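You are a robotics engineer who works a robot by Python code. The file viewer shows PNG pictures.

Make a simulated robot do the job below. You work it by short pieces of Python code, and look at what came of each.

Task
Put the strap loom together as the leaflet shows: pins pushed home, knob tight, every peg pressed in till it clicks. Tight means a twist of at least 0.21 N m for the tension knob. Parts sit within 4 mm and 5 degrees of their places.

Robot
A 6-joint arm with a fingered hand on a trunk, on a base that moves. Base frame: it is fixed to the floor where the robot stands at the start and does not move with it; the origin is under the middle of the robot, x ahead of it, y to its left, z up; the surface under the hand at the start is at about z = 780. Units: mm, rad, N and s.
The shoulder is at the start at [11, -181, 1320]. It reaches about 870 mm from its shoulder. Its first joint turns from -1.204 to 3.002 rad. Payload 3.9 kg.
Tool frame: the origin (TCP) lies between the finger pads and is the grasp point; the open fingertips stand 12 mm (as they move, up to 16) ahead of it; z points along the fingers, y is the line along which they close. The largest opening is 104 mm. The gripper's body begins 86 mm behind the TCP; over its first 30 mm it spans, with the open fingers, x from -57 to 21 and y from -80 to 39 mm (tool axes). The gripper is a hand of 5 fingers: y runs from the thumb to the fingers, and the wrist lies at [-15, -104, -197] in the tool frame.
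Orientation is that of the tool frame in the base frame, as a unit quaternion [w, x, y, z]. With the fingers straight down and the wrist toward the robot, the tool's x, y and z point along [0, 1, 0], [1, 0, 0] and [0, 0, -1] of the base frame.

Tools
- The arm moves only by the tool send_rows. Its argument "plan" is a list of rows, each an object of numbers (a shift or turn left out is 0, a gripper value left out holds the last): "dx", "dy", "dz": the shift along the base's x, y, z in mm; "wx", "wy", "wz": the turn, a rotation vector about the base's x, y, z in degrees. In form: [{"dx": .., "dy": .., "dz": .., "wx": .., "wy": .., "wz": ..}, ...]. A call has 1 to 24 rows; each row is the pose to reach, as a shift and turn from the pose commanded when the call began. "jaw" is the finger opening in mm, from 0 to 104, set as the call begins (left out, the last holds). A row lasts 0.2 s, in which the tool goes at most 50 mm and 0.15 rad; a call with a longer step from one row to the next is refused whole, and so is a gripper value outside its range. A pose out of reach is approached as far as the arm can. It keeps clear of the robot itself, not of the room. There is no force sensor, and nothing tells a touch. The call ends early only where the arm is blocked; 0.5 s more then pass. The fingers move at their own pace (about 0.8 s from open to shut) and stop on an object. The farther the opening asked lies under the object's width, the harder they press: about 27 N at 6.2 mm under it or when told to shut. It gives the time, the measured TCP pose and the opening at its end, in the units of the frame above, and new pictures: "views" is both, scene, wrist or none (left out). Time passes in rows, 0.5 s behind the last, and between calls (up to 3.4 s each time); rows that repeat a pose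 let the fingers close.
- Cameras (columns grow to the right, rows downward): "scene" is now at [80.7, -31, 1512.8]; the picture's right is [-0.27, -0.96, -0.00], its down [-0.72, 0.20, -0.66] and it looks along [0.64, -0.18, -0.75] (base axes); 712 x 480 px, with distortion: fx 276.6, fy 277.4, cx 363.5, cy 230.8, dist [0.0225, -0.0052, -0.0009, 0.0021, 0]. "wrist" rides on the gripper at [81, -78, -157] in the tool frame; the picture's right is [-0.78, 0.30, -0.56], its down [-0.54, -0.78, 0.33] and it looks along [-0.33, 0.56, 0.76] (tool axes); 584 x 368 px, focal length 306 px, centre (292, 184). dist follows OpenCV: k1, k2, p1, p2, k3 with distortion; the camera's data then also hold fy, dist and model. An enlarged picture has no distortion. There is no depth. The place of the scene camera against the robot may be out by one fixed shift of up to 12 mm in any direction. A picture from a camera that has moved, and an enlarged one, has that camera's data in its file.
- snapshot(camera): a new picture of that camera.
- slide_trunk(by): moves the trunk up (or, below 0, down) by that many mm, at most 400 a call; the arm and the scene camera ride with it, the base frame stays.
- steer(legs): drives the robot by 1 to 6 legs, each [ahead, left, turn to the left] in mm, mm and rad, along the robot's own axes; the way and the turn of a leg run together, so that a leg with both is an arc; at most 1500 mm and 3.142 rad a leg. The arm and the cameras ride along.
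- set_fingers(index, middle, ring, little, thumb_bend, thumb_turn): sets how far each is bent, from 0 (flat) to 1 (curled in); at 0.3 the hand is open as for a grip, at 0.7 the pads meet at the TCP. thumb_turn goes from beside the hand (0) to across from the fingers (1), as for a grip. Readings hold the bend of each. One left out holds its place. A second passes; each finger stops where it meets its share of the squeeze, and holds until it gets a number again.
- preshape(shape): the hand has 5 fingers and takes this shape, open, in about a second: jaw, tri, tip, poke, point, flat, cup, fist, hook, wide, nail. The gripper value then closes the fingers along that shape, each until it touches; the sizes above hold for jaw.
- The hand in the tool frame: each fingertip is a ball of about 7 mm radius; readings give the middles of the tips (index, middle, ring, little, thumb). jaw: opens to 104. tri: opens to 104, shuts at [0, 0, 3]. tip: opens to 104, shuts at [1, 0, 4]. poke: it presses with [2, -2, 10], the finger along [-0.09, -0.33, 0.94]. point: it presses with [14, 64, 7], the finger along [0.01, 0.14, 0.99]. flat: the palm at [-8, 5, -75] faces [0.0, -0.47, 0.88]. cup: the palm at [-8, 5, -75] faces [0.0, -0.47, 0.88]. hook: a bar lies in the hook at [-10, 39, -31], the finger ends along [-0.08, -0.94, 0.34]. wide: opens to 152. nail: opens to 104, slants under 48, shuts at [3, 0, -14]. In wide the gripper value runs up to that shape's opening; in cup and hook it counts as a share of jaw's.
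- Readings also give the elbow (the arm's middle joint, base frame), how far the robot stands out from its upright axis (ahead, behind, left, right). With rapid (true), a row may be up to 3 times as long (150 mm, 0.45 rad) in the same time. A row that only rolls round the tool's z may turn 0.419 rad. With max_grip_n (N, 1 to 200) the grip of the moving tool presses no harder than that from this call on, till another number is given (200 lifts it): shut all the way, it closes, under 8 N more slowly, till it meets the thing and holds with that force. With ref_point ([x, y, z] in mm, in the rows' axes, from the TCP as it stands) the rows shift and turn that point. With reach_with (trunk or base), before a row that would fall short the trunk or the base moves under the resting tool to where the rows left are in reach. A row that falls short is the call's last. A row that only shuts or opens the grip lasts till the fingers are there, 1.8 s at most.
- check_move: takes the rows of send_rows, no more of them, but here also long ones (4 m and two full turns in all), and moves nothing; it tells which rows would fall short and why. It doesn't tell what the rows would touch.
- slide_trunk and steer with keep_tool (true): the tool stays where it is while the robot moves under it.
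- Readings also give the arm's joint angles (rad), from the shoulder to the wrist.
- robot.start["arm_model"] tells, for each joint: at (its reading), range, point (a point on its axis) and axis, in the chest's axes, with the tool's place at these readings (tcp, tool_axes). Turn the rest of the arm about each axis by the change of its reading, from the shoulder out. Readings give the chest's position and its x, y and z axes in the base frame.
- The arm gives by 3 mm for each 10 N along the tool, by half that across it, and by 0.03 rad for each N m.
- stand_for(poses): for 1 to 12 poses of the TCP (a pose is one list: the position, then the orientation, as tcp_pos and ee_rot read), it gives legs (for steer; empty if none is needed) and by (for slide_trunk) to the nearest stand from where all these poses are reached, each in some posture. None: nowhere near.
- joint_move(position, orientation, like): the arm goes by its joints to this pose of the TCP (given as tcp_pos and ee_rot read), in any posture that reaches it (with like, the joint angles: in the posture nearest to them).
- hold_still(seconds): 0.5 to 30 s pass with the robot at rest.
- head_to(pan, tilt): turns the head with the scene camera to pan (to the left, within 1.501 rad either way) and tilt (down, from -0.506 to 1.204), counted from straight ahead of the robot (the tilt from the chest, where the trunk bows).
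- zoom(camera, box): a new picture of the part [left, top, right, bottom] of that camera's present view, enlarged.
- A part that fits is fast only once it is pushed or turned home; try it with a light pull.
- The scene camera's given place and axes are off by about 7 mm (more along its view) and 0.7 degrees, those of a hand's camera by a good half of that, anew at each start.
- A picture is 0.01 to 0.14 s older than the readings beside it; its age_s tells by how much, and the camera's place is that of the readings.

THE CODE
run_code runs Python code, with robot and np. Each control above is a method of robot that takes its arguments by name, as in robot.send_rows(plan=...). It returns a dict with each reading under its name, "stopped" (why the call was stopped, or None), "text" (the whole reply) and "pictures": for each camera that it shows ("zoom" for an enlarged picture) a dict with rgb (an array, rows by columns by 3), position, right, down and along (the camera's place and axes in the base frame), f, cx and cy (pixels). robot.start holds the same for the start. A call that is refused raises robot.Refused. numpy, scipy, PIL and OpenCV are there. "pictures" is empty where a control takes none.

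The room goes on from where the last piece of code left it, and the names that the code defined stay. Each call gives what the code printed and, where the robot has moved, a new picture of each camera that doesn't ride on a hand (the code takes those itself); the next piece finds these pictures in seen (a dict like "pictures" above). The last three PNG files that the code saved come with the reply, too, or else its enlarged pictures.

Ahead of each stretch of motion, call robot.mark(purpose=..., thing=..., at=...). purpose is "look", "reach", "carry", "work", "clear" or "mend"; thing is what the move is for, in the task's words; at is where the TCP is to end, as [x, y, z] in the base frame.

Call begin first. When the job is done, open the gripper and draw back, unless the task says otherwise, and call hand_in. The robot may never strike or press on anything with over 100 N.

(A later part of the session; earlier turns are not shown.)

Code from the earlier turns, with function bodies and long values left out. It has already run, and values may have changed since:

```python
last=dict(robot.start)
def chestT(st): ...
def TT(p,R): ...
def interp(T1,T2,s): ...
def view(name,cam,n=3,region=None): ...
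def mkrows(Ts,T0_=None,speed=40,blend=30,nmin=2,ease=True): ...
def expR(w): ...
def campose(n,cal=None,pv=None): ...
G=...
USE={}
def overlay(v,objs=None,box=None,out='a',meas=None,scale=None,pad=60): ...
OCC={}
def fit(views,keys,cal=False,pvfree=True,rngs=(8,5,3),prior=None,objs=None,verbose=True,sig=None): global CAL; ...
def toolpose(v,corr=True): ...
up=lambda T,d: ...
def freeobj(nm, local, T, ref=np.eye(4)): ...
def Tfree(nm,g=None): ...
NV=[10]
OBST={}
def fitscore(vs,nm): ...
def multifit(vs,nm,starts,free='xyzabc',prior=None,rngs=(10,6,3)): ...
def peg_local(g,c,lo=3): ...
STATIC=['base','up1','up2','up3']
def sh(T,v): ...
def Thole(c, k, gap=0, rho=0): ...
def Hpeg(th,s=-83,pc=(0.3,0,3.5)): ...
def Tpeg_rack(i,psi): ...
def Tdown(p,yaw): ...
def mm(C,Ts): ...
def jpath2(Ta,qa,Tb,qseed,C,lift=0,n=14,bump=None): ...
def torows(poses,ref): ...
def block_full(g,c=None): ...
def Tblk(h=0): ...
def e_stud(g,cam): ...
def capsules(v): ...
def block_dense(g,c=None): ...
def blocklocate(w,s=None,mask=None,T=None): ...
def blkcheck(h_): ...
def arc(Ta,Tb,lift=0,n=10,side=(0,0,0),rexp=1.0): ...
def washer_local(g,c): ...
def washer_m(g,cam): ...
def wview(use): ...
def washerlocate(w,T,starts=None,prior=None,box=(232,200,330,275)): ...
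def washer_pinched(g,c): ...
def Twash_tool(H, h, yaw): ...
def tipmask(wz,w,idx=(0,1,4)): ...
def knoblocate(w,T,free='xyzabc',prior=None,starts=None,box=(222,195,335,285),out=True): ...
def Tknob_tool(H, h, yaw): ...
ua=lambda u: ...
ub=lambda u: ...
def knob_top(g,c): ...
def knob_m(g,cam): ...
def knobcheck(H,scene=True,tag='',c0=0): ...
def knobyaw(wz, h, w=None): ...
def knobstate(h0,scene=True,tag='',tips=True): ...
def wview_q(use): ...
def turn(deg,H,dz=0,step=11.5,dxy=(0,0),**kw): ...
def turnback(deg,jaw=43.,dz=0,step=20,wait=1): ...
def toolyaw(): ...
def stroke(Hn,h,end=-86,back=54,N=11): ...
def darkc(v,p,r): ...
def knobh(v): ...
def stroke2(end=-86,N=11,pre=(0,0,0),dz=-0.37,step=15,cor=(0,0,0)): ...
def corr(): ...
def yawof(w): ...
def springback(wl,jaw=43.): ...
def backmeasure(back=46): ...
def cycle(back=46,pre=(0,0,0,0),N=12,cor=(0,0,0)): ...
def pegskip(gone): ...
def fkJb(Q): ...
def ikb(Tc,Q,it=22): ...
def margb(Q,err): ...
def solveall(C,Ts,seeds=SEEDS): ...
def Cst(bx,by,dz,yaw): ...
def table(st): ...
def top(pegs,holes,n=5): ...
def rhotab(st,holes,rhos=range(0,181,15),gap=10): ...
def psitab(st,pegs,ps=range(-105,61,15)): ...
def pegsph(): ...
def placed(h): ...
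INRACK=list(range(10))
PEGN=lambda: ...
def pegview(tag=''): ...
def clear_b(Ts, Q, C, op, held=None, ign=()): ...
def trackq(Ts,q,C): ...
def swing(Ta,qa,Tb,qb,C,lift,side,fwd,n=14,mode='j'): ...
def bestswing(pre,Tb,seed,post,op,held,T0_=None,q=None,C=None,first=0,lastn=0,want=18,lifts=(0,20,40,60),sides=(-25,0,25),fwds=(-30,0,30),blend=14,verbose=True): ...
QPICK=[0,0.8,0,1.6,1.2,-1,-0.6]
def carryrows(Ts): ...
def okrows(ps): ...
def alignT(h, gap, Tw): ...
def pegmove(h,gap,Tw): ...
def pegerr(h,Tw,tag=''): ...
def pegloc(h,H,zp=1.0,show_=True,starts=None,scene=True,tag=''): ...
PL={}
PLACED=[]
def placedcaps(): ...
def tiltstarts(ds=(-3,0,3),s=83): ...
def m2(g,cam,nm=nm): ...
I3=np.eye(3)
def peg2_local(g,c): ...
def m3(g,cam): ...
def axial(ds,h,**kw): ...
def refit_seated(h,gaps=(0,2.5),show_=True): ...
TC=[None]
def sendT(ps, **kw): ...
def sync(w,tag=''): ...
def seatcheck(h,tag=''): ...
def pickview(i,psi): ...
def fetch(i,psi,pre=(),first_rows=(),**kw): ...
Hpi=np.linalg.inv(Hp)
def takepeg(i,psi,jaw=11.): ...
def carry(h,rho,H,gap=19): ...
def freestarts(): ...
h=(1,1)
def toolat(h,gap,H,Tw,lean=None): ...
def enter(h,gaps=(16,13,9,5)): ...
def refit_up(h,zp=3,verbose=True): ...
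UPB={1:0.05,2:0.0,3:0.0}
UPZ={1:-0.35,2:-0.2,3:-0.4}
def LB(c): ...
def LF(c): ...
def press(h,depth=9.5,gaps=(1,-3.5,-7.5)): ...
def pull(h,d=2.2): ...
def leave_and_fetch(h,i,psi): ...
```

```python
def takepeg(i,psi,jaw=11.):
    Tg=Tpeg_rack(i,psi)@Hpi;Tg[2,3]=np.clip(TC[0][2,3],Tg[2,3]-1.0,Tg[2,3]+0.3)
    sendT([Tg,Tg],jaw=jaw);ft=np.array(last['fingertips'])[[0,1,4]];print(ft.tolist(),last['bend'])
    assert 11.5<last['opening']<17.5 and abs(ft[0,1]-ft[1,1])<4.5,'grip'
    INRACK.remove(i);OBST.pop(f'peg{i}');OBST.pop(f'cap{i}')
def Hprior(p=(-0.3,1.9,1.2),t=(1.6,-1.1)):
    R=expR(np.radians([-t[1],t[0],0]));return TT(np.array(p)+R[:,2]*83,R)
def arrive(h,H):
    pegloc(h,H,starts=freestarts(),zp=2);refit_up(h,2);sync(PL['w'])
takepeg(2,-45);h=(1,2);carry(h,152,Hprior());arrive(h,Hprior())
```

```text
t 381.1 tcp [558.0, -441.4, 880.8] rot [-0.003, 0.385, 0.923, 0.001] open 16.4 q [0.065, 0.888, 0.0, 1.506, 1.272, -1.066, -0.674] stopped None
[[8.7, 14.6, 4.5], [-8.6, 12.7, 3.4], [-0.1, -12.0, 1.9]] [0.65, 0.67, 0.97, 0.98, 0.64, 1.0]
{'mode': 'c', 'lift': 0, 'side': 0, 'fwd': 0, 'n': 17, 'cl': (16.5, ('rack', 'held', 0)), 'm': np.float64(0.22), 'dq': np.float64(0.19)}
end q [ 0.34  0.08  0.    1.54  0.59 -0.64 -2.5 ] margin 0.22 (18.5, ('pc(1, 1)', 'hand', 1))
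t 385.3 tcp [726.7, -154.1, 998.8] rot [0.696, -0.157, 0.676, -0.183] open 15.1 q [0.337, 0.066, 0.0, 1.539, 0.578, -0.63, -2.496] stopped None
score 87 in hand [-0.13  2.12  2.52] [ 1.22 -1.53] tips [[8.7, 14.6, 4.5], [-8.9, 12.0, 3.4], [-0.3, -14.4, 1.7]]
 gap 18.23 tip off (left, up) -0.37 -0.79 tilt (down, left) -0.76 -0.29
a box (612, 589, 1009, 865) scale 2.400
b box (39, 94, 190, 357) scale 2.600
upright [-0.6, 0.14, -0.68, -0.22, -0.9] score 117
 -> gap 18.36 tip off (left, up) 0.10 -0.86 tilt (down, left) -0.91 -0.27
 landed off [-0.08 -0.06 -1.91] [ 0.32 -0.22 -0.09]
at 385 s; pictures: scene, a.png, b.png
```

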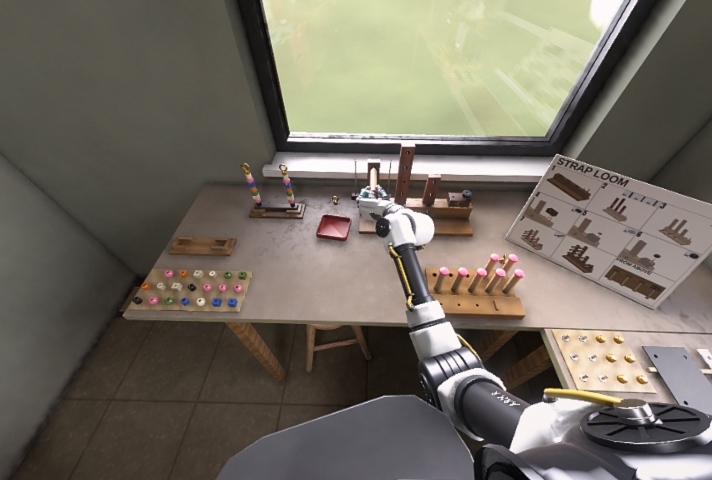

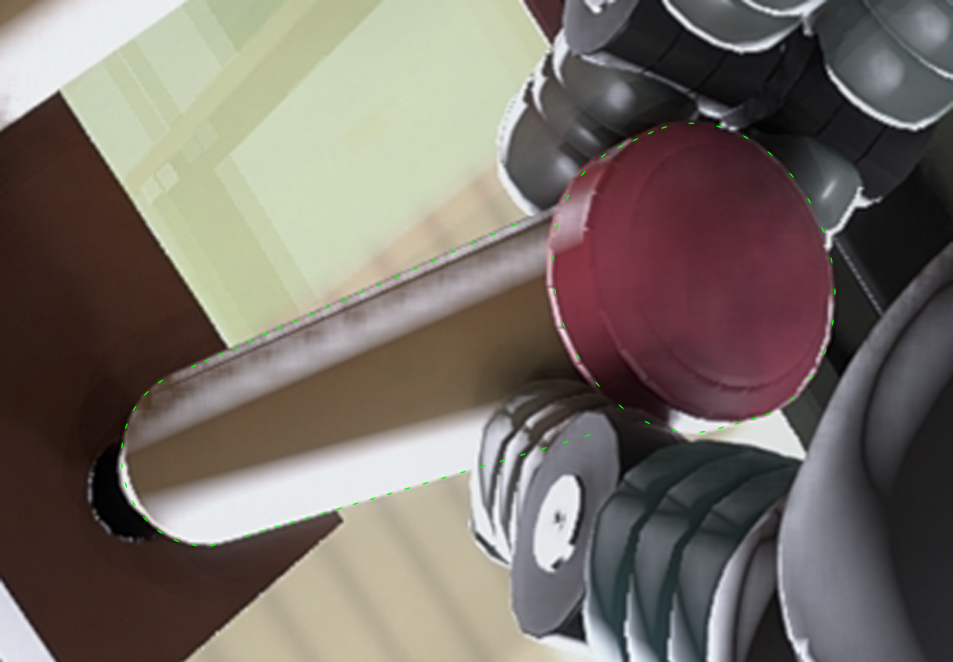

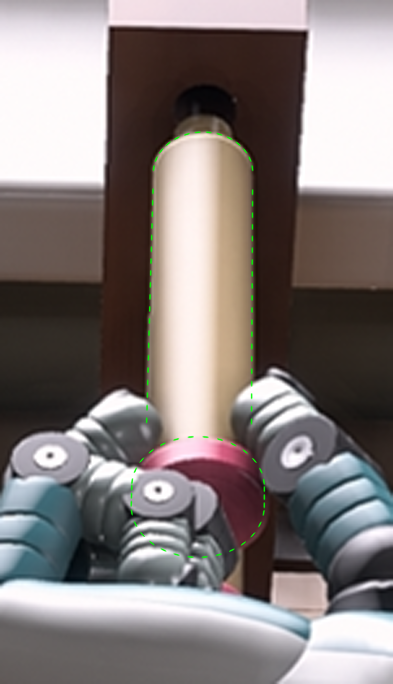

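```python
def enter2(h,g1=5.5):
    H,Tw=PL['H'],PL['T'];c=h[0];L=LB(c) if c else None;big=np.abs(PL['e'][1]).max()>1.5
    ps=[toolat(h,g_,H,Tw) for g_ in ((16.5,14,10.5) if big else (15,10.5))]
    if c and (ps[-1][:3,3]-toolat(h,9,H,Tw,L)[:3,3])[0]<-3: ps.append(interp(ps[-1],toolat(h,g1,H,Tw,L),0.5))
    ps.append(toolat(h,g1,H,Tw,L));assert okrows(ps);sendT(ps)
    if c: G[f'up{c}_b'],G[f'up{c}_z']=L
    pegloc(h,PL['H'],starts=tiltstarts((-2,0,2)),zp=1.5);refit_up(h,1.5);Tt=toolpose(PL['w']);print('hand behind its aim',(Tt[:3,3]-TC[0][:3,3]).round(2))
    return PL['e'][0]<8.3 and np.abs(PL['e'][1]).max()<0.8
ok=enter2(h);print(ok)
```

```text
t 386.6 tcp [744.6, -158.0, 1004.8] rot [0.68, -0.162, 0.693, -0.175] open 15.6 q [0.41, 0.089, 0.0, 1.478, 0.588, -0.686, -2.459] stopped None
score 102 in hand [-0.13  1.71  1.81] [ 1.18 -0.41] tips [[8.1, 12.9, 2.7], [-8.9, 12.0, 3.4], [-0.3, -14.4, 1.7]]
 gap 7.83 tip off (left, up) -0.03 0.05 tilt (down, left) 0.50 1.07
a box (615, 591, 1010, 861) scale 2.400
b box (45, 71, 196, 323) scale 2.600
upright [-0.65, 0.41, -0.17, -0.34, 1.06] score 97
 -> gap 8.04 tip off (left, up) -0.24 0.11 tilt (down, left) 0.46 1.18
hand behind its aim [-1.95 -1.39  0.69]
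True
at 387 s; pictures: scene, a.png, b.png
```

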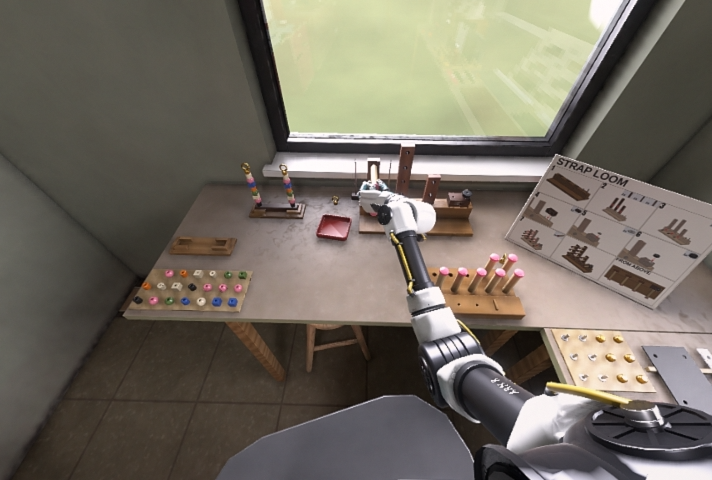

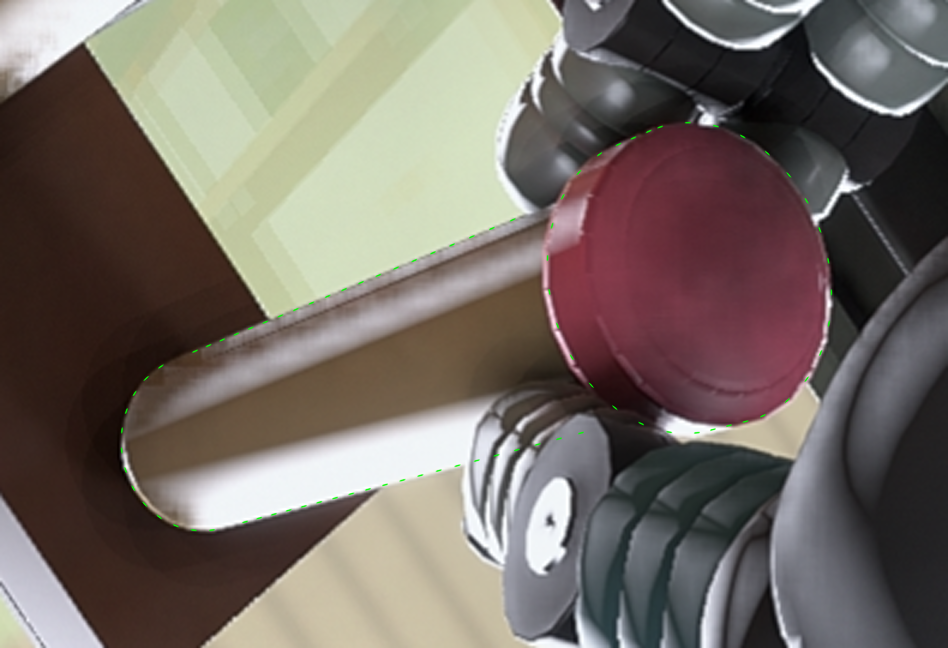

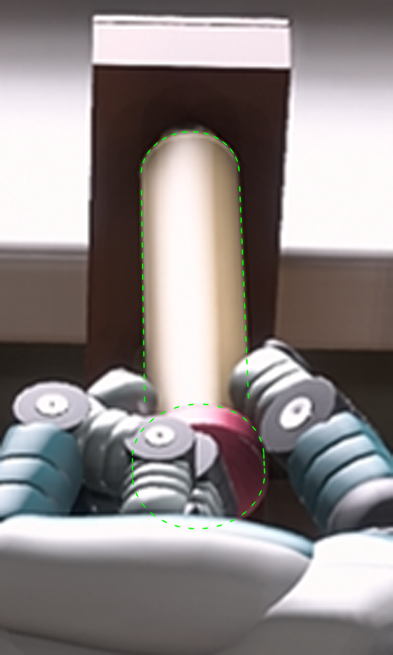

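```python
def latsync(h):
    Tt=toolpose(PL['w']);z=PL['T'][:3,2];d=Tt[:3,3]-TC[0][:3,3];TC[0]=TT(TC[0][:3,3]+d-z*(d@z),Tt[:3,:3])
latsync(h);press(h,9.5,gaps=(2,-3,-7.5))
```

```text
t 387.8 tcp [755.7, -155.7, 1002.4] rot [0.679, -0.158, 0.692, -0.185] open 15.5 q [0.449, 0.075, 0.0, 1.412, 0.565, -0.656, -2.463] stopped None
score 101 in hand [0.21 2.   0.16] [ 0.74 -1.74] tips [[9.4, 12.8, 3.4], [-10.4, 11.1, 3.3], [-0.9, -13.0, 1.5]]
 gap -0.68 tip off (left, up) -0.29 0.29 tilt (down, left) -0.61 -0.91
upright [-0.67, 0.36, -0.13, -0.4, 1.23] score 94
 -> gap -0.21 tip off (left, up) -0.26 0.24 tilt (down, left) -0.80 -0.88
score 101 in hand [0.2  2.01 0.15]
a box (616, 586, 1015, 866) scale 2.400
b box (44, 46, 186, 357) scale 2.000
hand behind its aim [-6.72  1.63 -0.18]
at 388 s; pictures: scene, a.png, b.png
```

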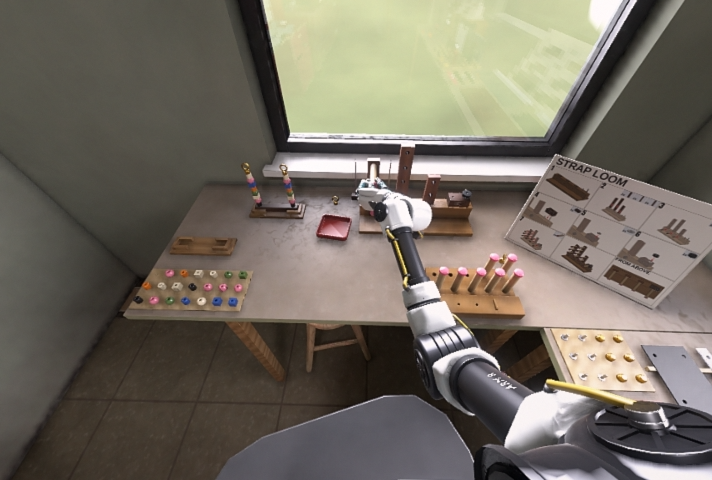

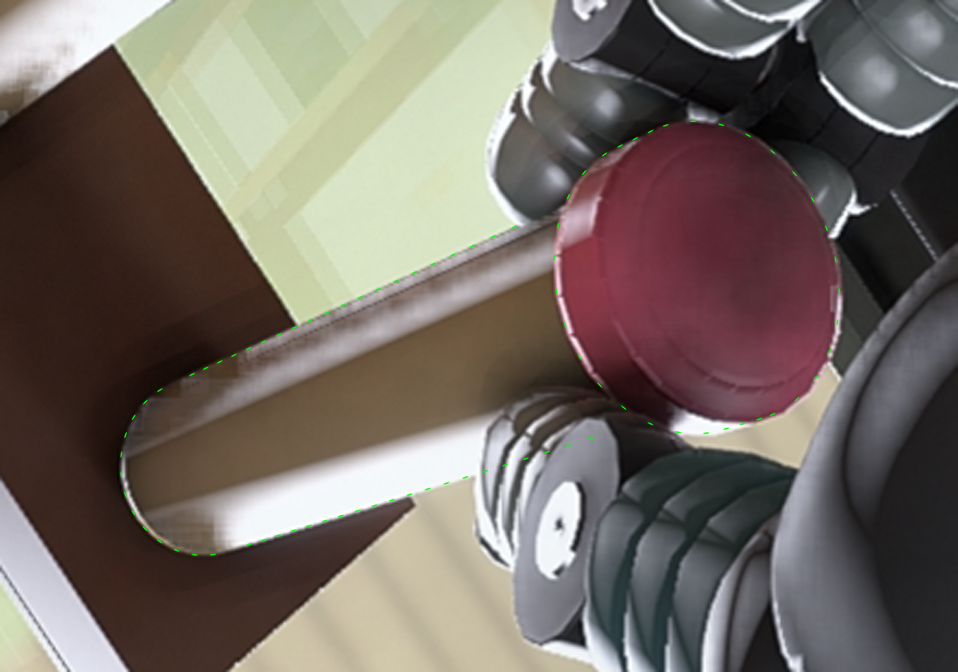

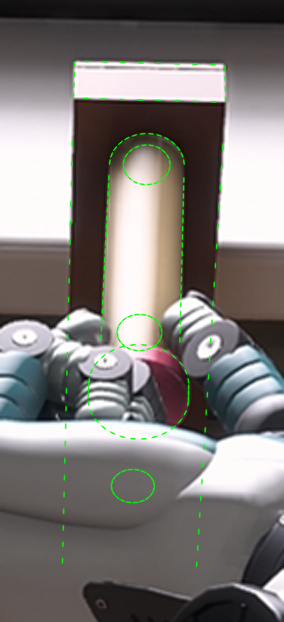

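```python
pull(h,2.6)
def checkpeg(hh,vs,out=None):
    nm=f'chk{hh[0]}{hh[1]}';Th=Thole(*hh) if hh[0] else Tblockhole(0);ks=freeobj(nm,peg_local,Th);old={v:(list(USE[v]),OCC.get(v,[])) for v in vs}
    for v in vs:
        USE[v]=[nm];t=campose(v)[1];OCC[v]=[c for c,g_ in zip(placedcaps(),PLACED) if g_!=hh]
    b=multifit(vs,nm,[[0,0,0,a,b_,0] for a in(-3,-1.5,0,1.5,3) for b_ in(-3,-1.5,0,1.5,3)],'xyzab',prior={'x':.25,'y':.25,'z':2},rngs=(5,3))
    e=pegerr(hh,Tfree(nm),f'{hh} score {b[0]:.0f}')
    if out: overlay(vs[0],[nm],out=out,pad=40,scale=2)
    for v in vs: USE[v],OCC[v]=old[v]
    return e
checkpeg((1,0),[PL['w']],'c');checkpeg((1,1),[PL['w']])
```

```text
t 388.9 tcp [745.5, -155.5, 1000.5] rot [0.685, -0.163, 0.686, -0.184] open 14.9 q [0.407, 0.075, 0.0, 1.468, 0.572, -0.661, -2.482] stopped None
score 103 in hand [0.17 1.51 1.61] [ 0.89 -2.16] tips [[9.4, 12.8, 3.4], [-8.1, 12.1, 3.5], [0.2, -14.4, 2.3]]
 gap -0.06 tip off (left, up) -0.09 0.11 tilt (down, left) 0.24 -0.40
upright [-0.65, 0.47, -0.69, -0.32, -0.94] score 93
 -> gap -0.16 tip off (left, up) -0.17 0.10 tilt (down, left) 0.33 -0.49
score 104 in hand [0.14 1.54 1.66]
a box (611, 589, 1010, 870) scale 2.400
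b box (44, 53, 186, 360) scale 2.000
hand behind its aim [1.91 0.85 0.3 ]
(1, 0) score 59 gap 0.26 tip off (left, up) 0.33 0.11 tilt (down, left) 0.45 2.99
c box (391, 135, 677, 520) scale 2.000
(1, 1) score 66 gap -0.08 tip off (left, up) -0.23 0.14 tilt (down, left) -0.11 0.03
at 389 s; pictures: scene, a.png, b.png, c.png
```

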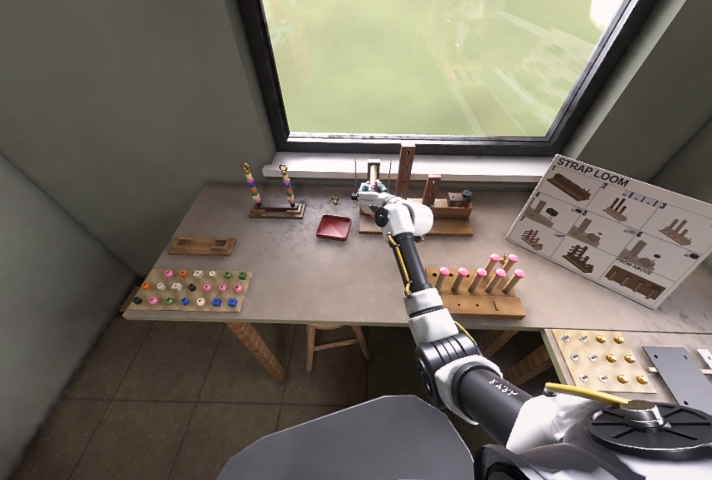

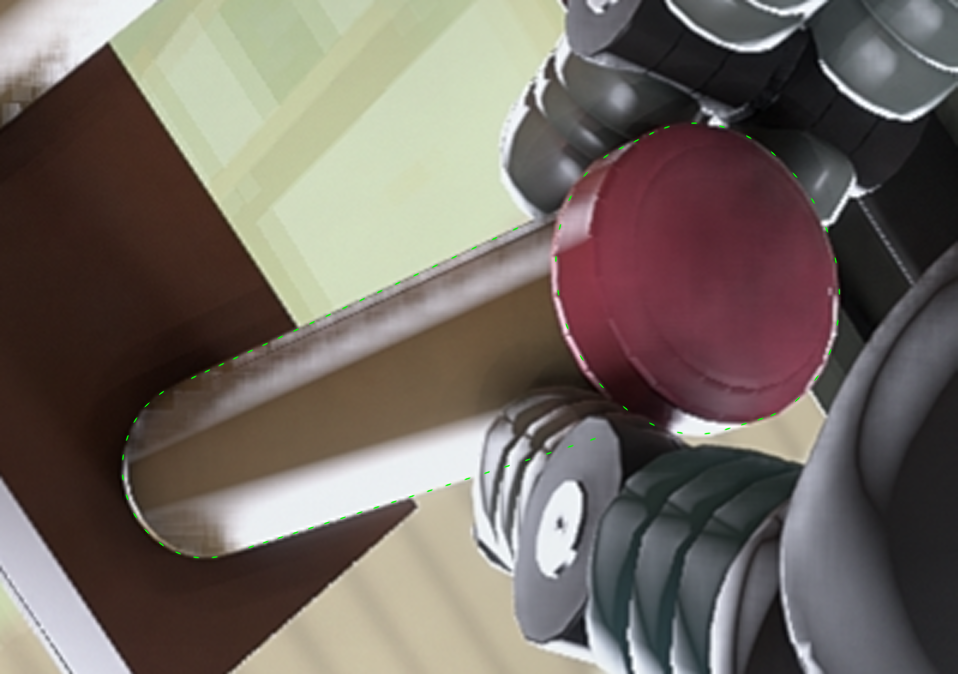

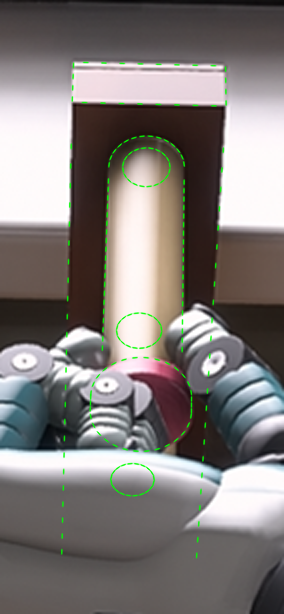

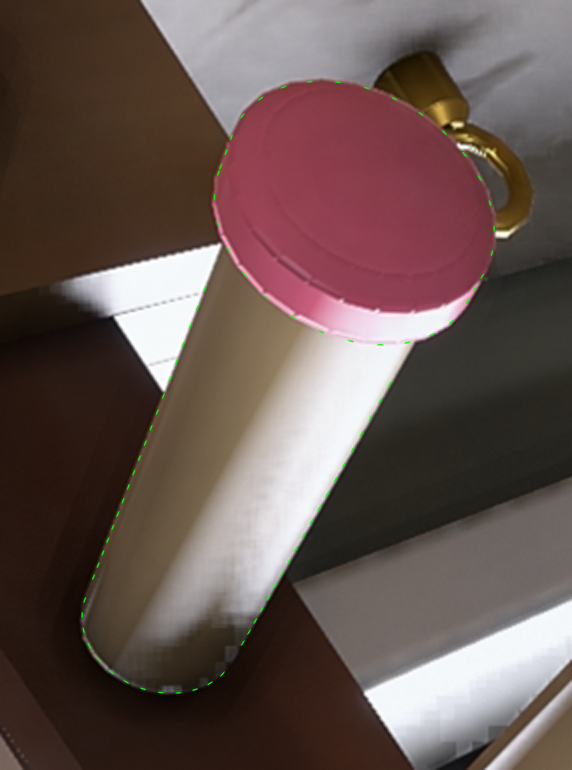

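```python
PLACED.append(h);placed(h);z=PL['T'][:3,2];Tc=TC[0].copy()
hh=(1,0);Tk=Tfree('chk10');pg=(Tk@[0,0,-83,1])[:3]
Tg=Thole(*hh,0,138)@np.linalg.inv(Hpeg(0,pc=(0.3,1.9,3.0)));Tg[:3,3]+=pg-(Thole(*hh)@[0,0,-83,1])[:3]
fr=[sh(Tc,-z*0.5),sh(Tc,-z*12),sh(Tc,-z*32)]
ps=mkrows([sh(Tc,-z*46),sh(Tg,-z*48),Tg],fr[-1],speed=42,blend=16)
Q,we,m=trackq(fr+ps,np.array(last['joint angles']),chestT(last));print(m,Q[-1].round(2),clear_b(ps,Q[3:],chestT(last),40,ign=['pp(1, 0)','pc(1, 0)']),clear_b(ps[:-2],Q[3:-2],chestT(last),40),[(p[:3,3]-Tg[:3,3]).round(0).tolist() for p in ps])
assert okrows(fr+ps)
robot.mark(purpose='mend',thing='peg',at=[float(v) for v in Tg[:3,3].round()])
sendT(fr+ps,jaw=40.)
h=hh;PLACED.remove(hh)
pegloc(h,np.linalg.inv(TC[0])@alignT(h,0,Tg),zp=3,show_=False);refit_seated(h);sync(PL['w'])
```

```text
0.15725207237650982 [ 0.44  0.03  0.    1.11  0.52 -0.42 -2.74] (17.8, ('pc(1, 1)', 'hand', 4)) (21.4, ('pc(1, 0)', 'hand', 2)) [[-48.0, 7.0, 100.0], [-48.0, 6.0, 58.0], [-48.0, 4.0, 16.0], [-19.0, 1.0, -0.0], [0.0, -0.0, 0.0]]
t 391.9 tcp [747.0, -160.1, 891.1] rot [0.656, -0.231, 0.662, -0.278] open 41.5 q [0.438, 0.017, 0.0, 1.108, 0.473, -0.419, -2.707] stopped None
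score 58 in hand [-0.34  1.27 -2.7 ] [-0.82  1.4 ] tips [[9.1, 26.9, 3.5], [-8.1, 26.1, 3.7], [0.9, -28.2, 2.1]]
 gap 5.63 tip off (left, up) -2.49 0.04 tilt (down, left) 0.35 1.27
upright [-0.58, 0.2, -0.32, -0.34, -0.84] score 92
 -> gap 0.72 tip off (left, up) -0.08 -0.03 tilt (down, left) 0.31 2.61
score 84 in hand [-0.44  1.19  1.87]
a box (633, 595, 1009, 856) scale 2.400
b box (45, 53, 187, 461) scale 2.000
 landed off [-0.1   0.18 -0.88] [-0.17  0.04 -0.33]
at 392 s; pictures: scene, a.png, b.png
```

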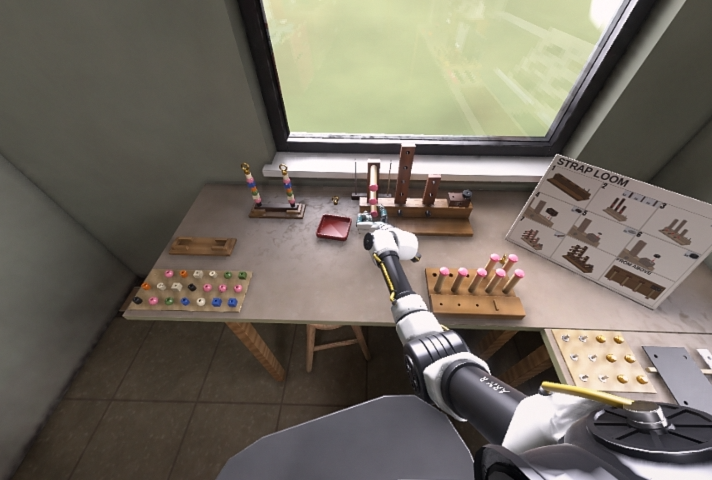

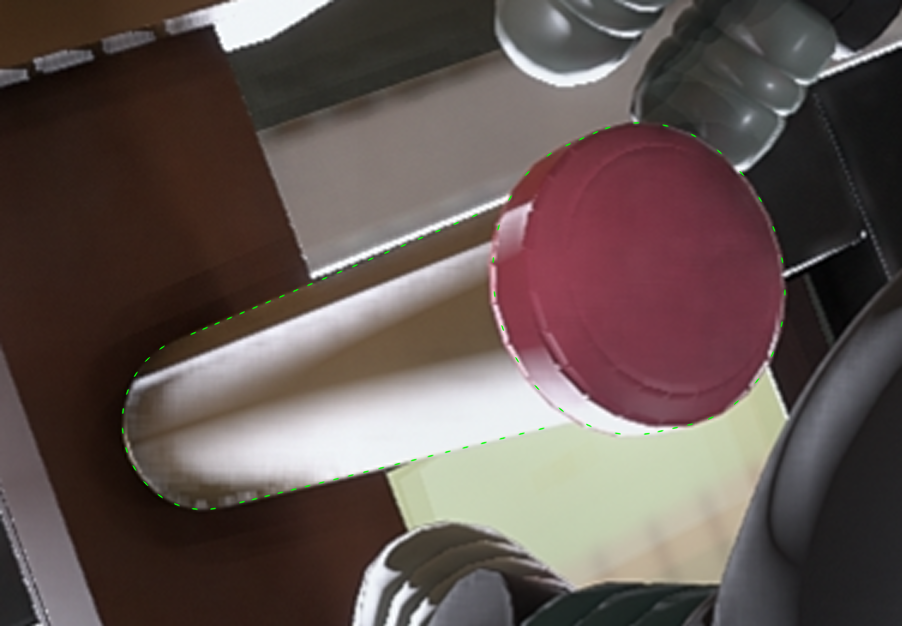

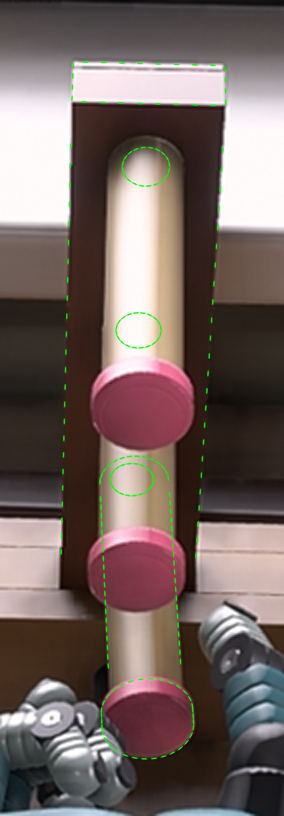

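```python
H=Hpeg(0,pc=(0.2,2.0,1.6));Tw=TC[0]@H
ps=[TC[0].copy(),TC[0].copy(),toolat(h,0,H,Tw),toolat(h,-3,H,Tw,LB(1)),toolat(h,-7,H,Tw,LB(1)),toolat(h,-8.5,H,Tw,LB(1))]
print(trackq(ps,np.array(last['joint angles']),chestT(last))[1:]);assert okrows(ps)
sendT(ps,jaw=11.);G['up1_b'],G['up1_z']=LB(1)
pegloc(h,H@TT([0,0,-2],I3),zp=3,show_=False);refit_seated(h);print('hand behind its aim',(toolpose(PL['w'])[:3,3]-TC[0][:3,3]).round(2))
```

```text
(np.float64(0.0755977327552003), np.float64(0.17613902282901123))
t 394.2 tcp [754.6, -156.3, 893.6] rot [0.644, -0.24, 0.675, -0.268] open 15.0 q [0.485, 0.019, 0.0, 1.065, 0.468, -0.466, -2.686] stopped None
score 64 in hand [-0.66  1.7  -1.33] [ 0.18 -1.41] tips [[8.7, 11.9, 4.0], [-8.7, 13.0, 2.7], [-0.2, -13.8, 1.8]]
 gap 0.01 tip off (left, up) -0.31 0.02 tilt (down, left) -0.27 -0.87
upright [-0.55, 0.25, -0.14, -0.32, 1.08] score 93
 -> gap 0.05 tip off (left, up) -0.37 0.01 tilt (down, left) -0.34 -0.92
score 65 in hand [-0.7   1.75 -1.28]
a box (623, 587, 1022, 868) scale 2.400
b box (45, 46, 186, 453) scale 2.000
hand behind its aim [-6.06  1.29 -0.9 ]
at 394 s; pictures: scene, a.png, b.png
```

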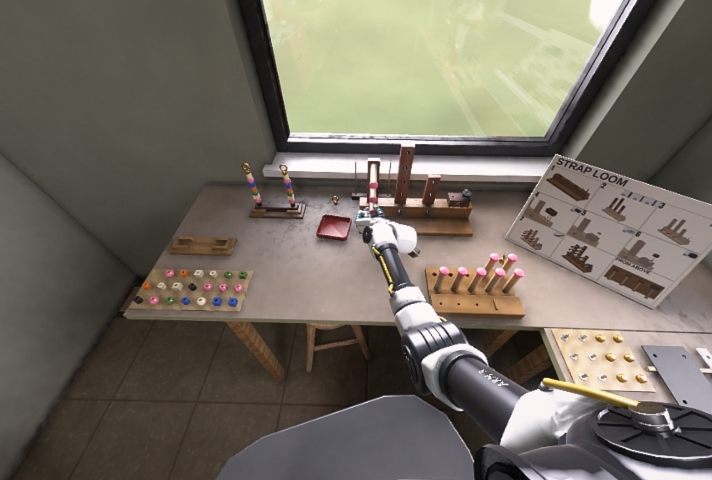

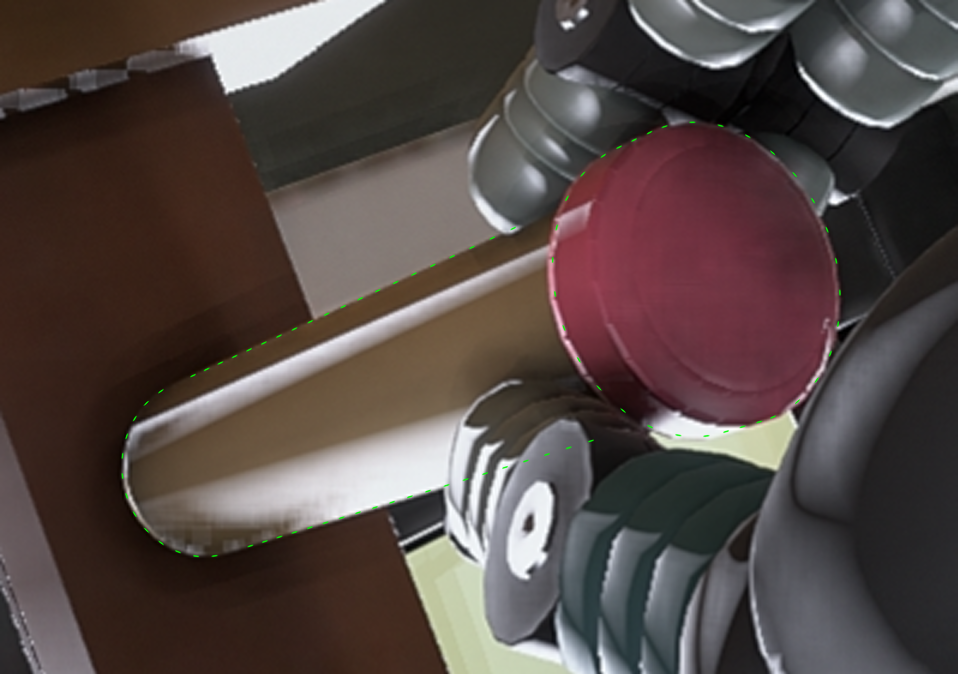

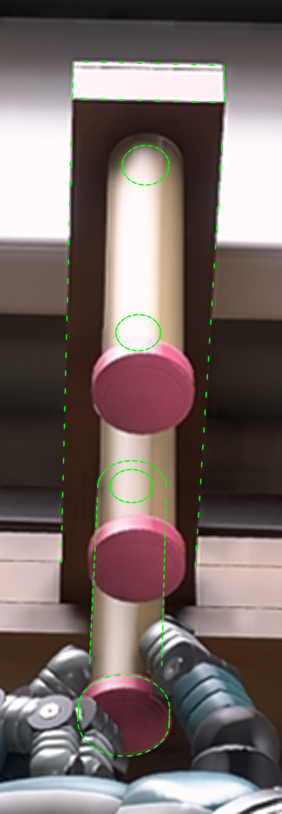

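```python
pull(h,2.4)
```

```text
t 395.5 tcp [750.3, -155.8, 892.0] rot [0.653, -0.244, 0.665, -0.268] open 13.9 q [0.454, 0.023, 0.0, 1.103, 0.497, -0.459, -2.73] stopped None
score 68 in hand [-0.6   2.18  0.13] [ 0.54 -1.88] tips [[8.2, 13.2, 4.4], [-8.5, 13.0, 4.1], [-0.2, -13.8, 1.8]]
 gap -0.16 tip off (left, up) -0.33 -0.06 tilt (down, left) 0.27 -0.59
upright [-0.54, 0.35, -0.69, -0.18, -1.0] score 91
 -> gap -0.06 tip off (left, up) -0.43 -0.06 tilt (down, left) 0.42 -0.73
score 69 in hand [-0.61  2.2   0.16]
a box (619, 587, 1018, 868) scale 2.400
b box (44, 53, 186, 460) scale 2.000
hand behind its aim [1.74 0.27 0.82]
at 396 s; pictures: scene, a.png, b.png
```

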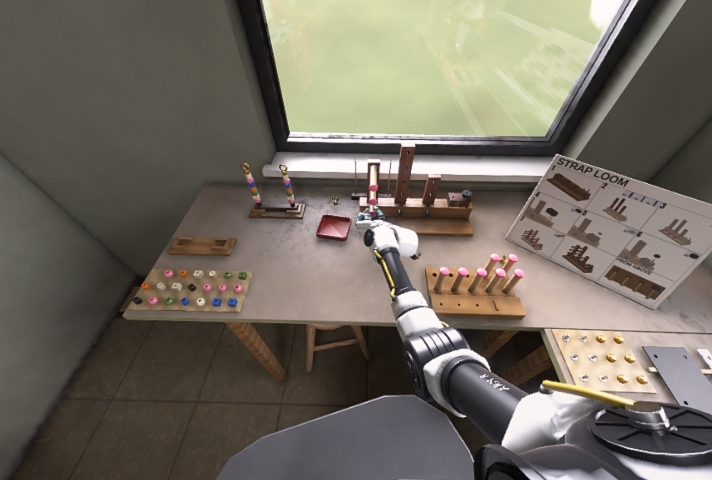

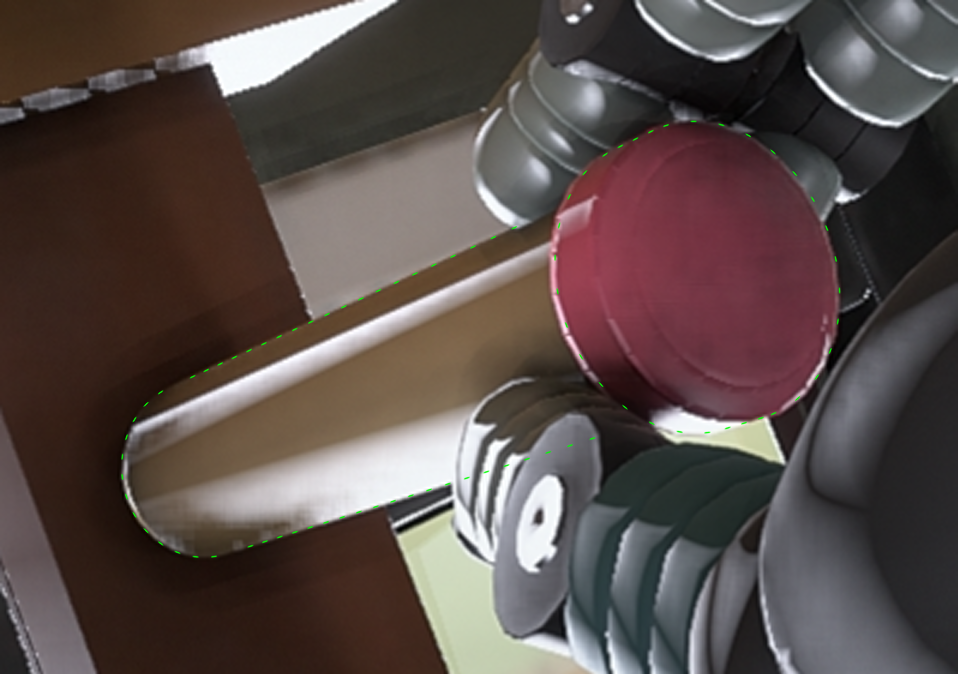

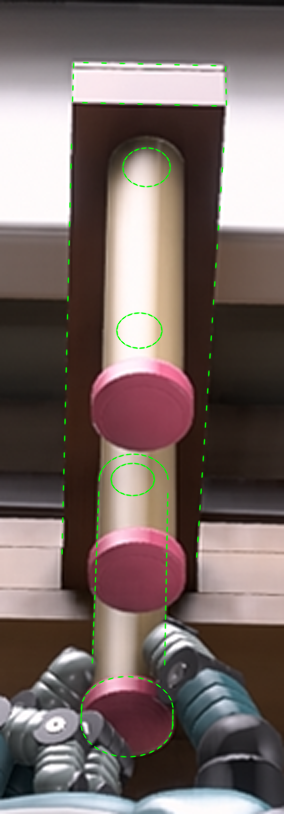

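```python
def plumb(h,b=0.15):
    c=h[0];H=PL['H'].copy();H[:3,3]-=H[:3,2]*0.7;T=toolat(h,-0.2,H,PL['T'],(UPB[c]+b,UPZ[c]));sendT([T])
    G[f'up{c}_b'],G[f'up{c}_z']=UPB[c]+b,UPZ[c]
def upcheck(c,vs):
    ku=[f'up{c}_{x}' for x in 'xyzab'];g0_={k:G[k] for k in ku};best=None
    for v in vs: OCC[v]=placedcaps()
    for b0 in(-0.9,-0.3,0.4,1.0):
        G.update(g0_);G[ku[4]]=b0+UPB[c];G[ku[2]]=UPZ[c]+0.2*b0
        fit(vs,ku,objs=[f'up{c}'],pvfree=False,rngs=(4,3),prior={ku[0]:(g0_[ku[0]],0.15),ku[1]:(g0_[ku[1]],0.4),ku[2]:(G[ku[2]],0.25),ku[3]:(g0_[ku[3]],0.5),ku[4]:(G[ku[4]],1)},verbose=False);sc=fitscore(vs,f'up{c}')
        if best is None or sc>best[0]: best=(sc,{k:G[k] for k in ku})
    G.update(best[1]);print('upright',c,[round(G[k],2) for k in ku],'score %.0f'%best[0])
def sceneloom():
    NV[0]+=1;s_=f'S{NV[0]}';view(s_,'scene',6,(352,138,480,240));USE[s_]=STATIC+['blockP'];OCC[s_]=placedcaps();fit([s_],[],objs=['base','blockP','up2','up3'],rngs=(6,4,3),verbose=False);return s_
plumb(h);Hn=leave_and_fetch(h,3,-45)
s_=sceneloom();upcheck(1,[s_]);overlay(s_,out='b',scale=1.4)
for hh in PLACED: checkpeg(hh,[s_])
```

```text
t 396.3 tcp [752.3, -157.0, 893.3] rot [0.648, -0.251, 0.67, -0.261] open 14.3 q [0.468, 0.035, 0.0, 1.103, 0.518, -0.497, -2.735] stopped None
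{'mode': 'c', 'lift': 0, 'side': 0, 'fwd': 0, 'n': 18, 'cl': (18.2, ('pc(1, 0)', 'hand', 0)), 'm': np.float64(0.17), 'dq': np.float64(0.19)}
last rows [[12.0, 25.0, 45.0], [1.0, 3.0, 47.0], [0.0, -0.0, 16.0], [0.0, -0.0, 0.0]] (6.9, ('cap4', 'hand', 2))
t 398.3 tcp [718.6, -153.8, 895.2] rot [0.648, -0.251, 0.67, -0.261] open 41.6 q [0.347, 0.007, 0.0, 1.276, 0.431, -0.539, -2.662] stopped None
t 402.3 tcp [553.8, -491.5, 880.8] rot [-0.001, 0.381, 0.924, 0.003] open 41.6 q [0.061, 0.974, 0.0, 1.384, 1.436, -1.044, -0.831] stopped None
peg in hand [-1.78  0.8   2.84] wanted [0.1  1.02 2.94] [-0.11 -0.88  0.26 -0.08  0.1   0.13]
 landed off [-1.19  1.46 -0.1 ] [ 0.27 -0.18  0.28]
a box (302, 0, 1581, 1105) scale 0.600
upright 1 [-0.53, 0.02, -0.55, -0.04, -0.39] score 59
b box (0, 0, 763, 611) scale 1.400
(1, 1) score 44 gap 0.67 tip off (left, up) 0.01 -0.13 tilt (down, left) 0.58 -0.14
(1, 2) score 78 gap -0.33 tip off (left, up) -0.07 -0.06 tilt (down, left) 0.42 -0.42
(1, 0) score 45 gap 1.33 tip off (left, up) -0.03 -0.24 tilt (down, left) 1.03 -0.10
at 402 s; pictures: scene, a.png, b.png
```

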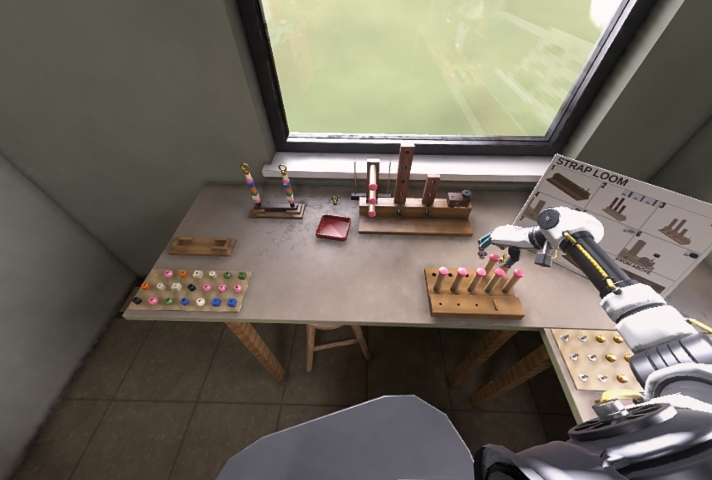

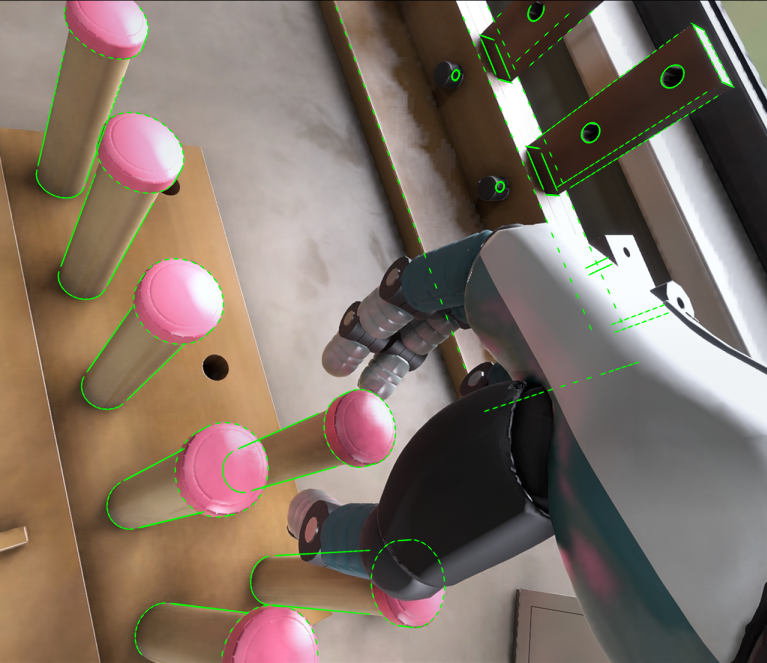

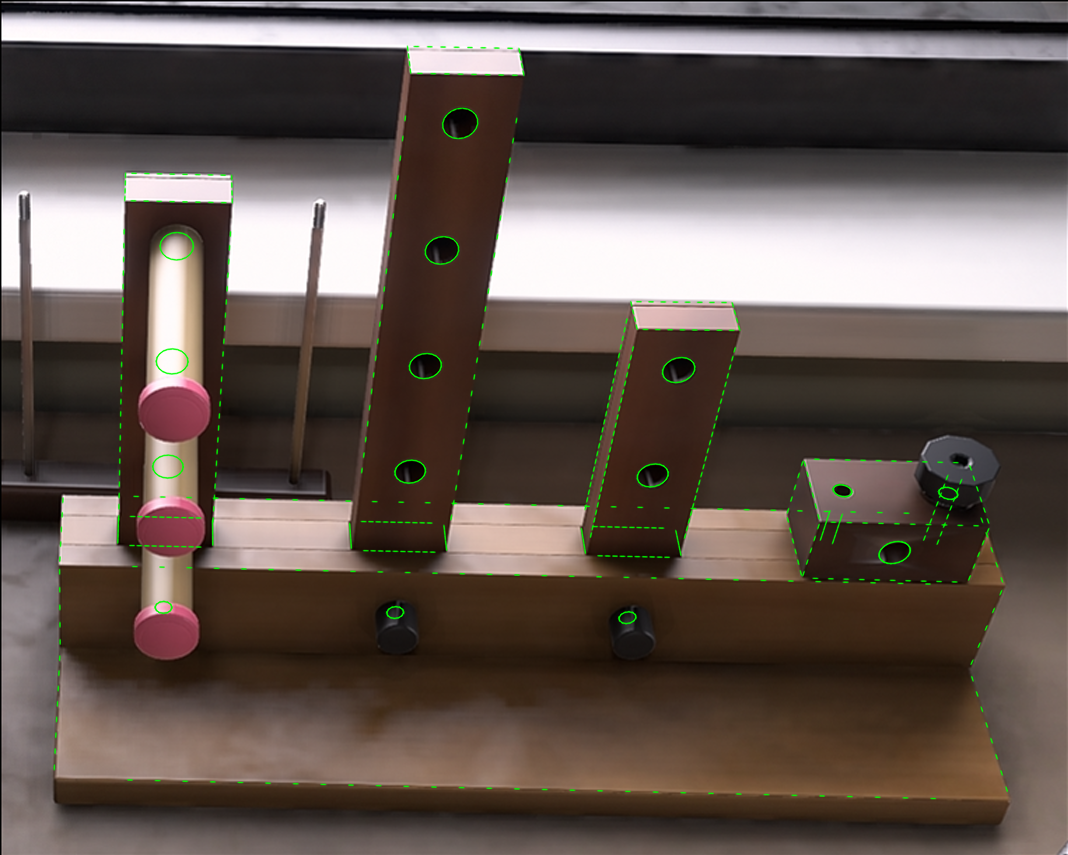

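```python
STN=(19.3,-92.9,5,0.254)
rhotab(STN,[(2,0),(2,1),(2,2),(2,3)],range(110,151,5),-9);rhotab(STN,[(2,0),(2,1),(2,2),(2,3)],range(110,151,5),19)
m_,_=solveall(chestT(last),[Thole(2,0,g_,120)@np.linalg.inv(Hprior()) for g_ in(-11,19,45)]);print(m_);assert m_.min()>0.12
takepeg(3,-45);h=(2,0);carry(h,120,Hprior());arrive(h,Hprior())
```

```text
(19.3, -92.9, 5, 0.254) rho [110, 115, 120, 125, 130, 135, 140, 145, 150]
(2, 0) 21  +1 -27, 20  +2 -27, 18  +4 -28, 16  +5 -28, 14  +6 -28, 11  +8 -29,  7  +9 -29,  2 +11 -30,      .     
(2, 1) 24  +1 -27, 25  +2 -27, 26  +3 -27, 26  +4 -27, 27  +5 -27, 26  +6 -27, 26  +7 -27, 24  +9 -27, 22 +10 -27,
(2, 2) 26  +1 -27, 28  +2 -26, 30  +3 -26, 33  +4 -26, 35  +5 -26, 36  +5 -25, 33  +6 -25, 31  +7 -25, 28  +8 -25,
(2, 3) 27  +1 -27, 30  +2 -26, 34  +3 -26, 37  +4 -25, 40  +4 -25, 41  +5 -25, 38  +6 -24, 36  +7 -24, 33  +7 -24,
(19.3, -92.9, 5, 0.254) rho [110, 115, 120, 125, 130, 135, 140, 145, 150]
(2, 0) 24  +1 -27, 24  +2 -27, 23  +3 -27, 22  +4 -27, 21  +6 -27, 19  +7 -28, 16  +8 -28, 12 +10 -28,  7 +11 -29,
(2, 1) 26  +1 -27, 28  +2 -26, 29  +3 -26, 30  +4 -26, 31  +5 -26, 32  +6 -26, 29  +7 -26, 27  +8 -26, 24  +9 -26,
(2, 2) 27  +1 -27, 30  +2 -26, 33  +3 -26, 36  +3 -25, 39  +4 -25, 37  +5 -25, 35  +6 -25, 32  +7 -24, 29  +8 -24,
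(2, 3) 28  +1 -26, 32  +2 -26, 37  +3 -25, 40  +3 -25, 42  +4 -24, 41  +5 -24, 39  +6 -24, 37  +6 -23, 34  +7 -23,
[0.129 0.185 0.222]
t 403.2 tcp [556.5, -491.6, 882.1] rot [0.002, 0.384, 0.923, 0.0] open 16.2 q [0.066, 0.97, 0.0, 1.384, 1.417, -1.044, -0.817] stopped None
[[8.8, 12.9, 4.0], [-9.2, 12.2, 4.2], [-0.4, -17.3, 1.8]] [0.65, 0.66, 0.95, 0.96, 0.62, 1.0]
{'mode': 'c', 'lift': 40, 'side': 0, 'fwd': 0, 'n': 19, 'cl': (16.9, ('cap6', 'hand', 15)), 'm': np.float64(0.19), 'dq': np.float64(0.17)}
end q [ 0.33  0.17  0.    1.27  0.38 -0.59 -2.77] margin 0.19 (15.5, ('cap6', 'hand', 0))
t 407.8 tcp [727.9, -255.9, 892.7] rot [0.609, -0.345, 0.617, -0.359] open 14.4 q [0.326, 0.166, 0.0, 1.279, 0.361, -0.595, -2.754] stopped None
score 64 in hand [-0.43  0.32  0.41] [ 2.36 -1.88] tips [[8.5, 11.7, 4.2], [-9.0, 11.1, 2.8], [-0.4, -17.3, 1.8]]
 gap 17.68 tip off (left, up) -3.16 2.32 tilt (down, left) -0.34 -1.36
a box (607, 595, 1015, 870) scale 2.400
b box (223, 250, 372, 504) scale 2.600
upright [-0.52, 0.04, 0.03, 0.17, -0.04] score 156
 -> gap 17.64 tip off (left, up) -3.17 2.29 tilt (down, left) -0.35 -1.52
 landed off [ 2.   -0.28  0.34] [ 0.2  -0.06 -0.31]
at 408 s; pictures: scene, a.png, b.png
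```

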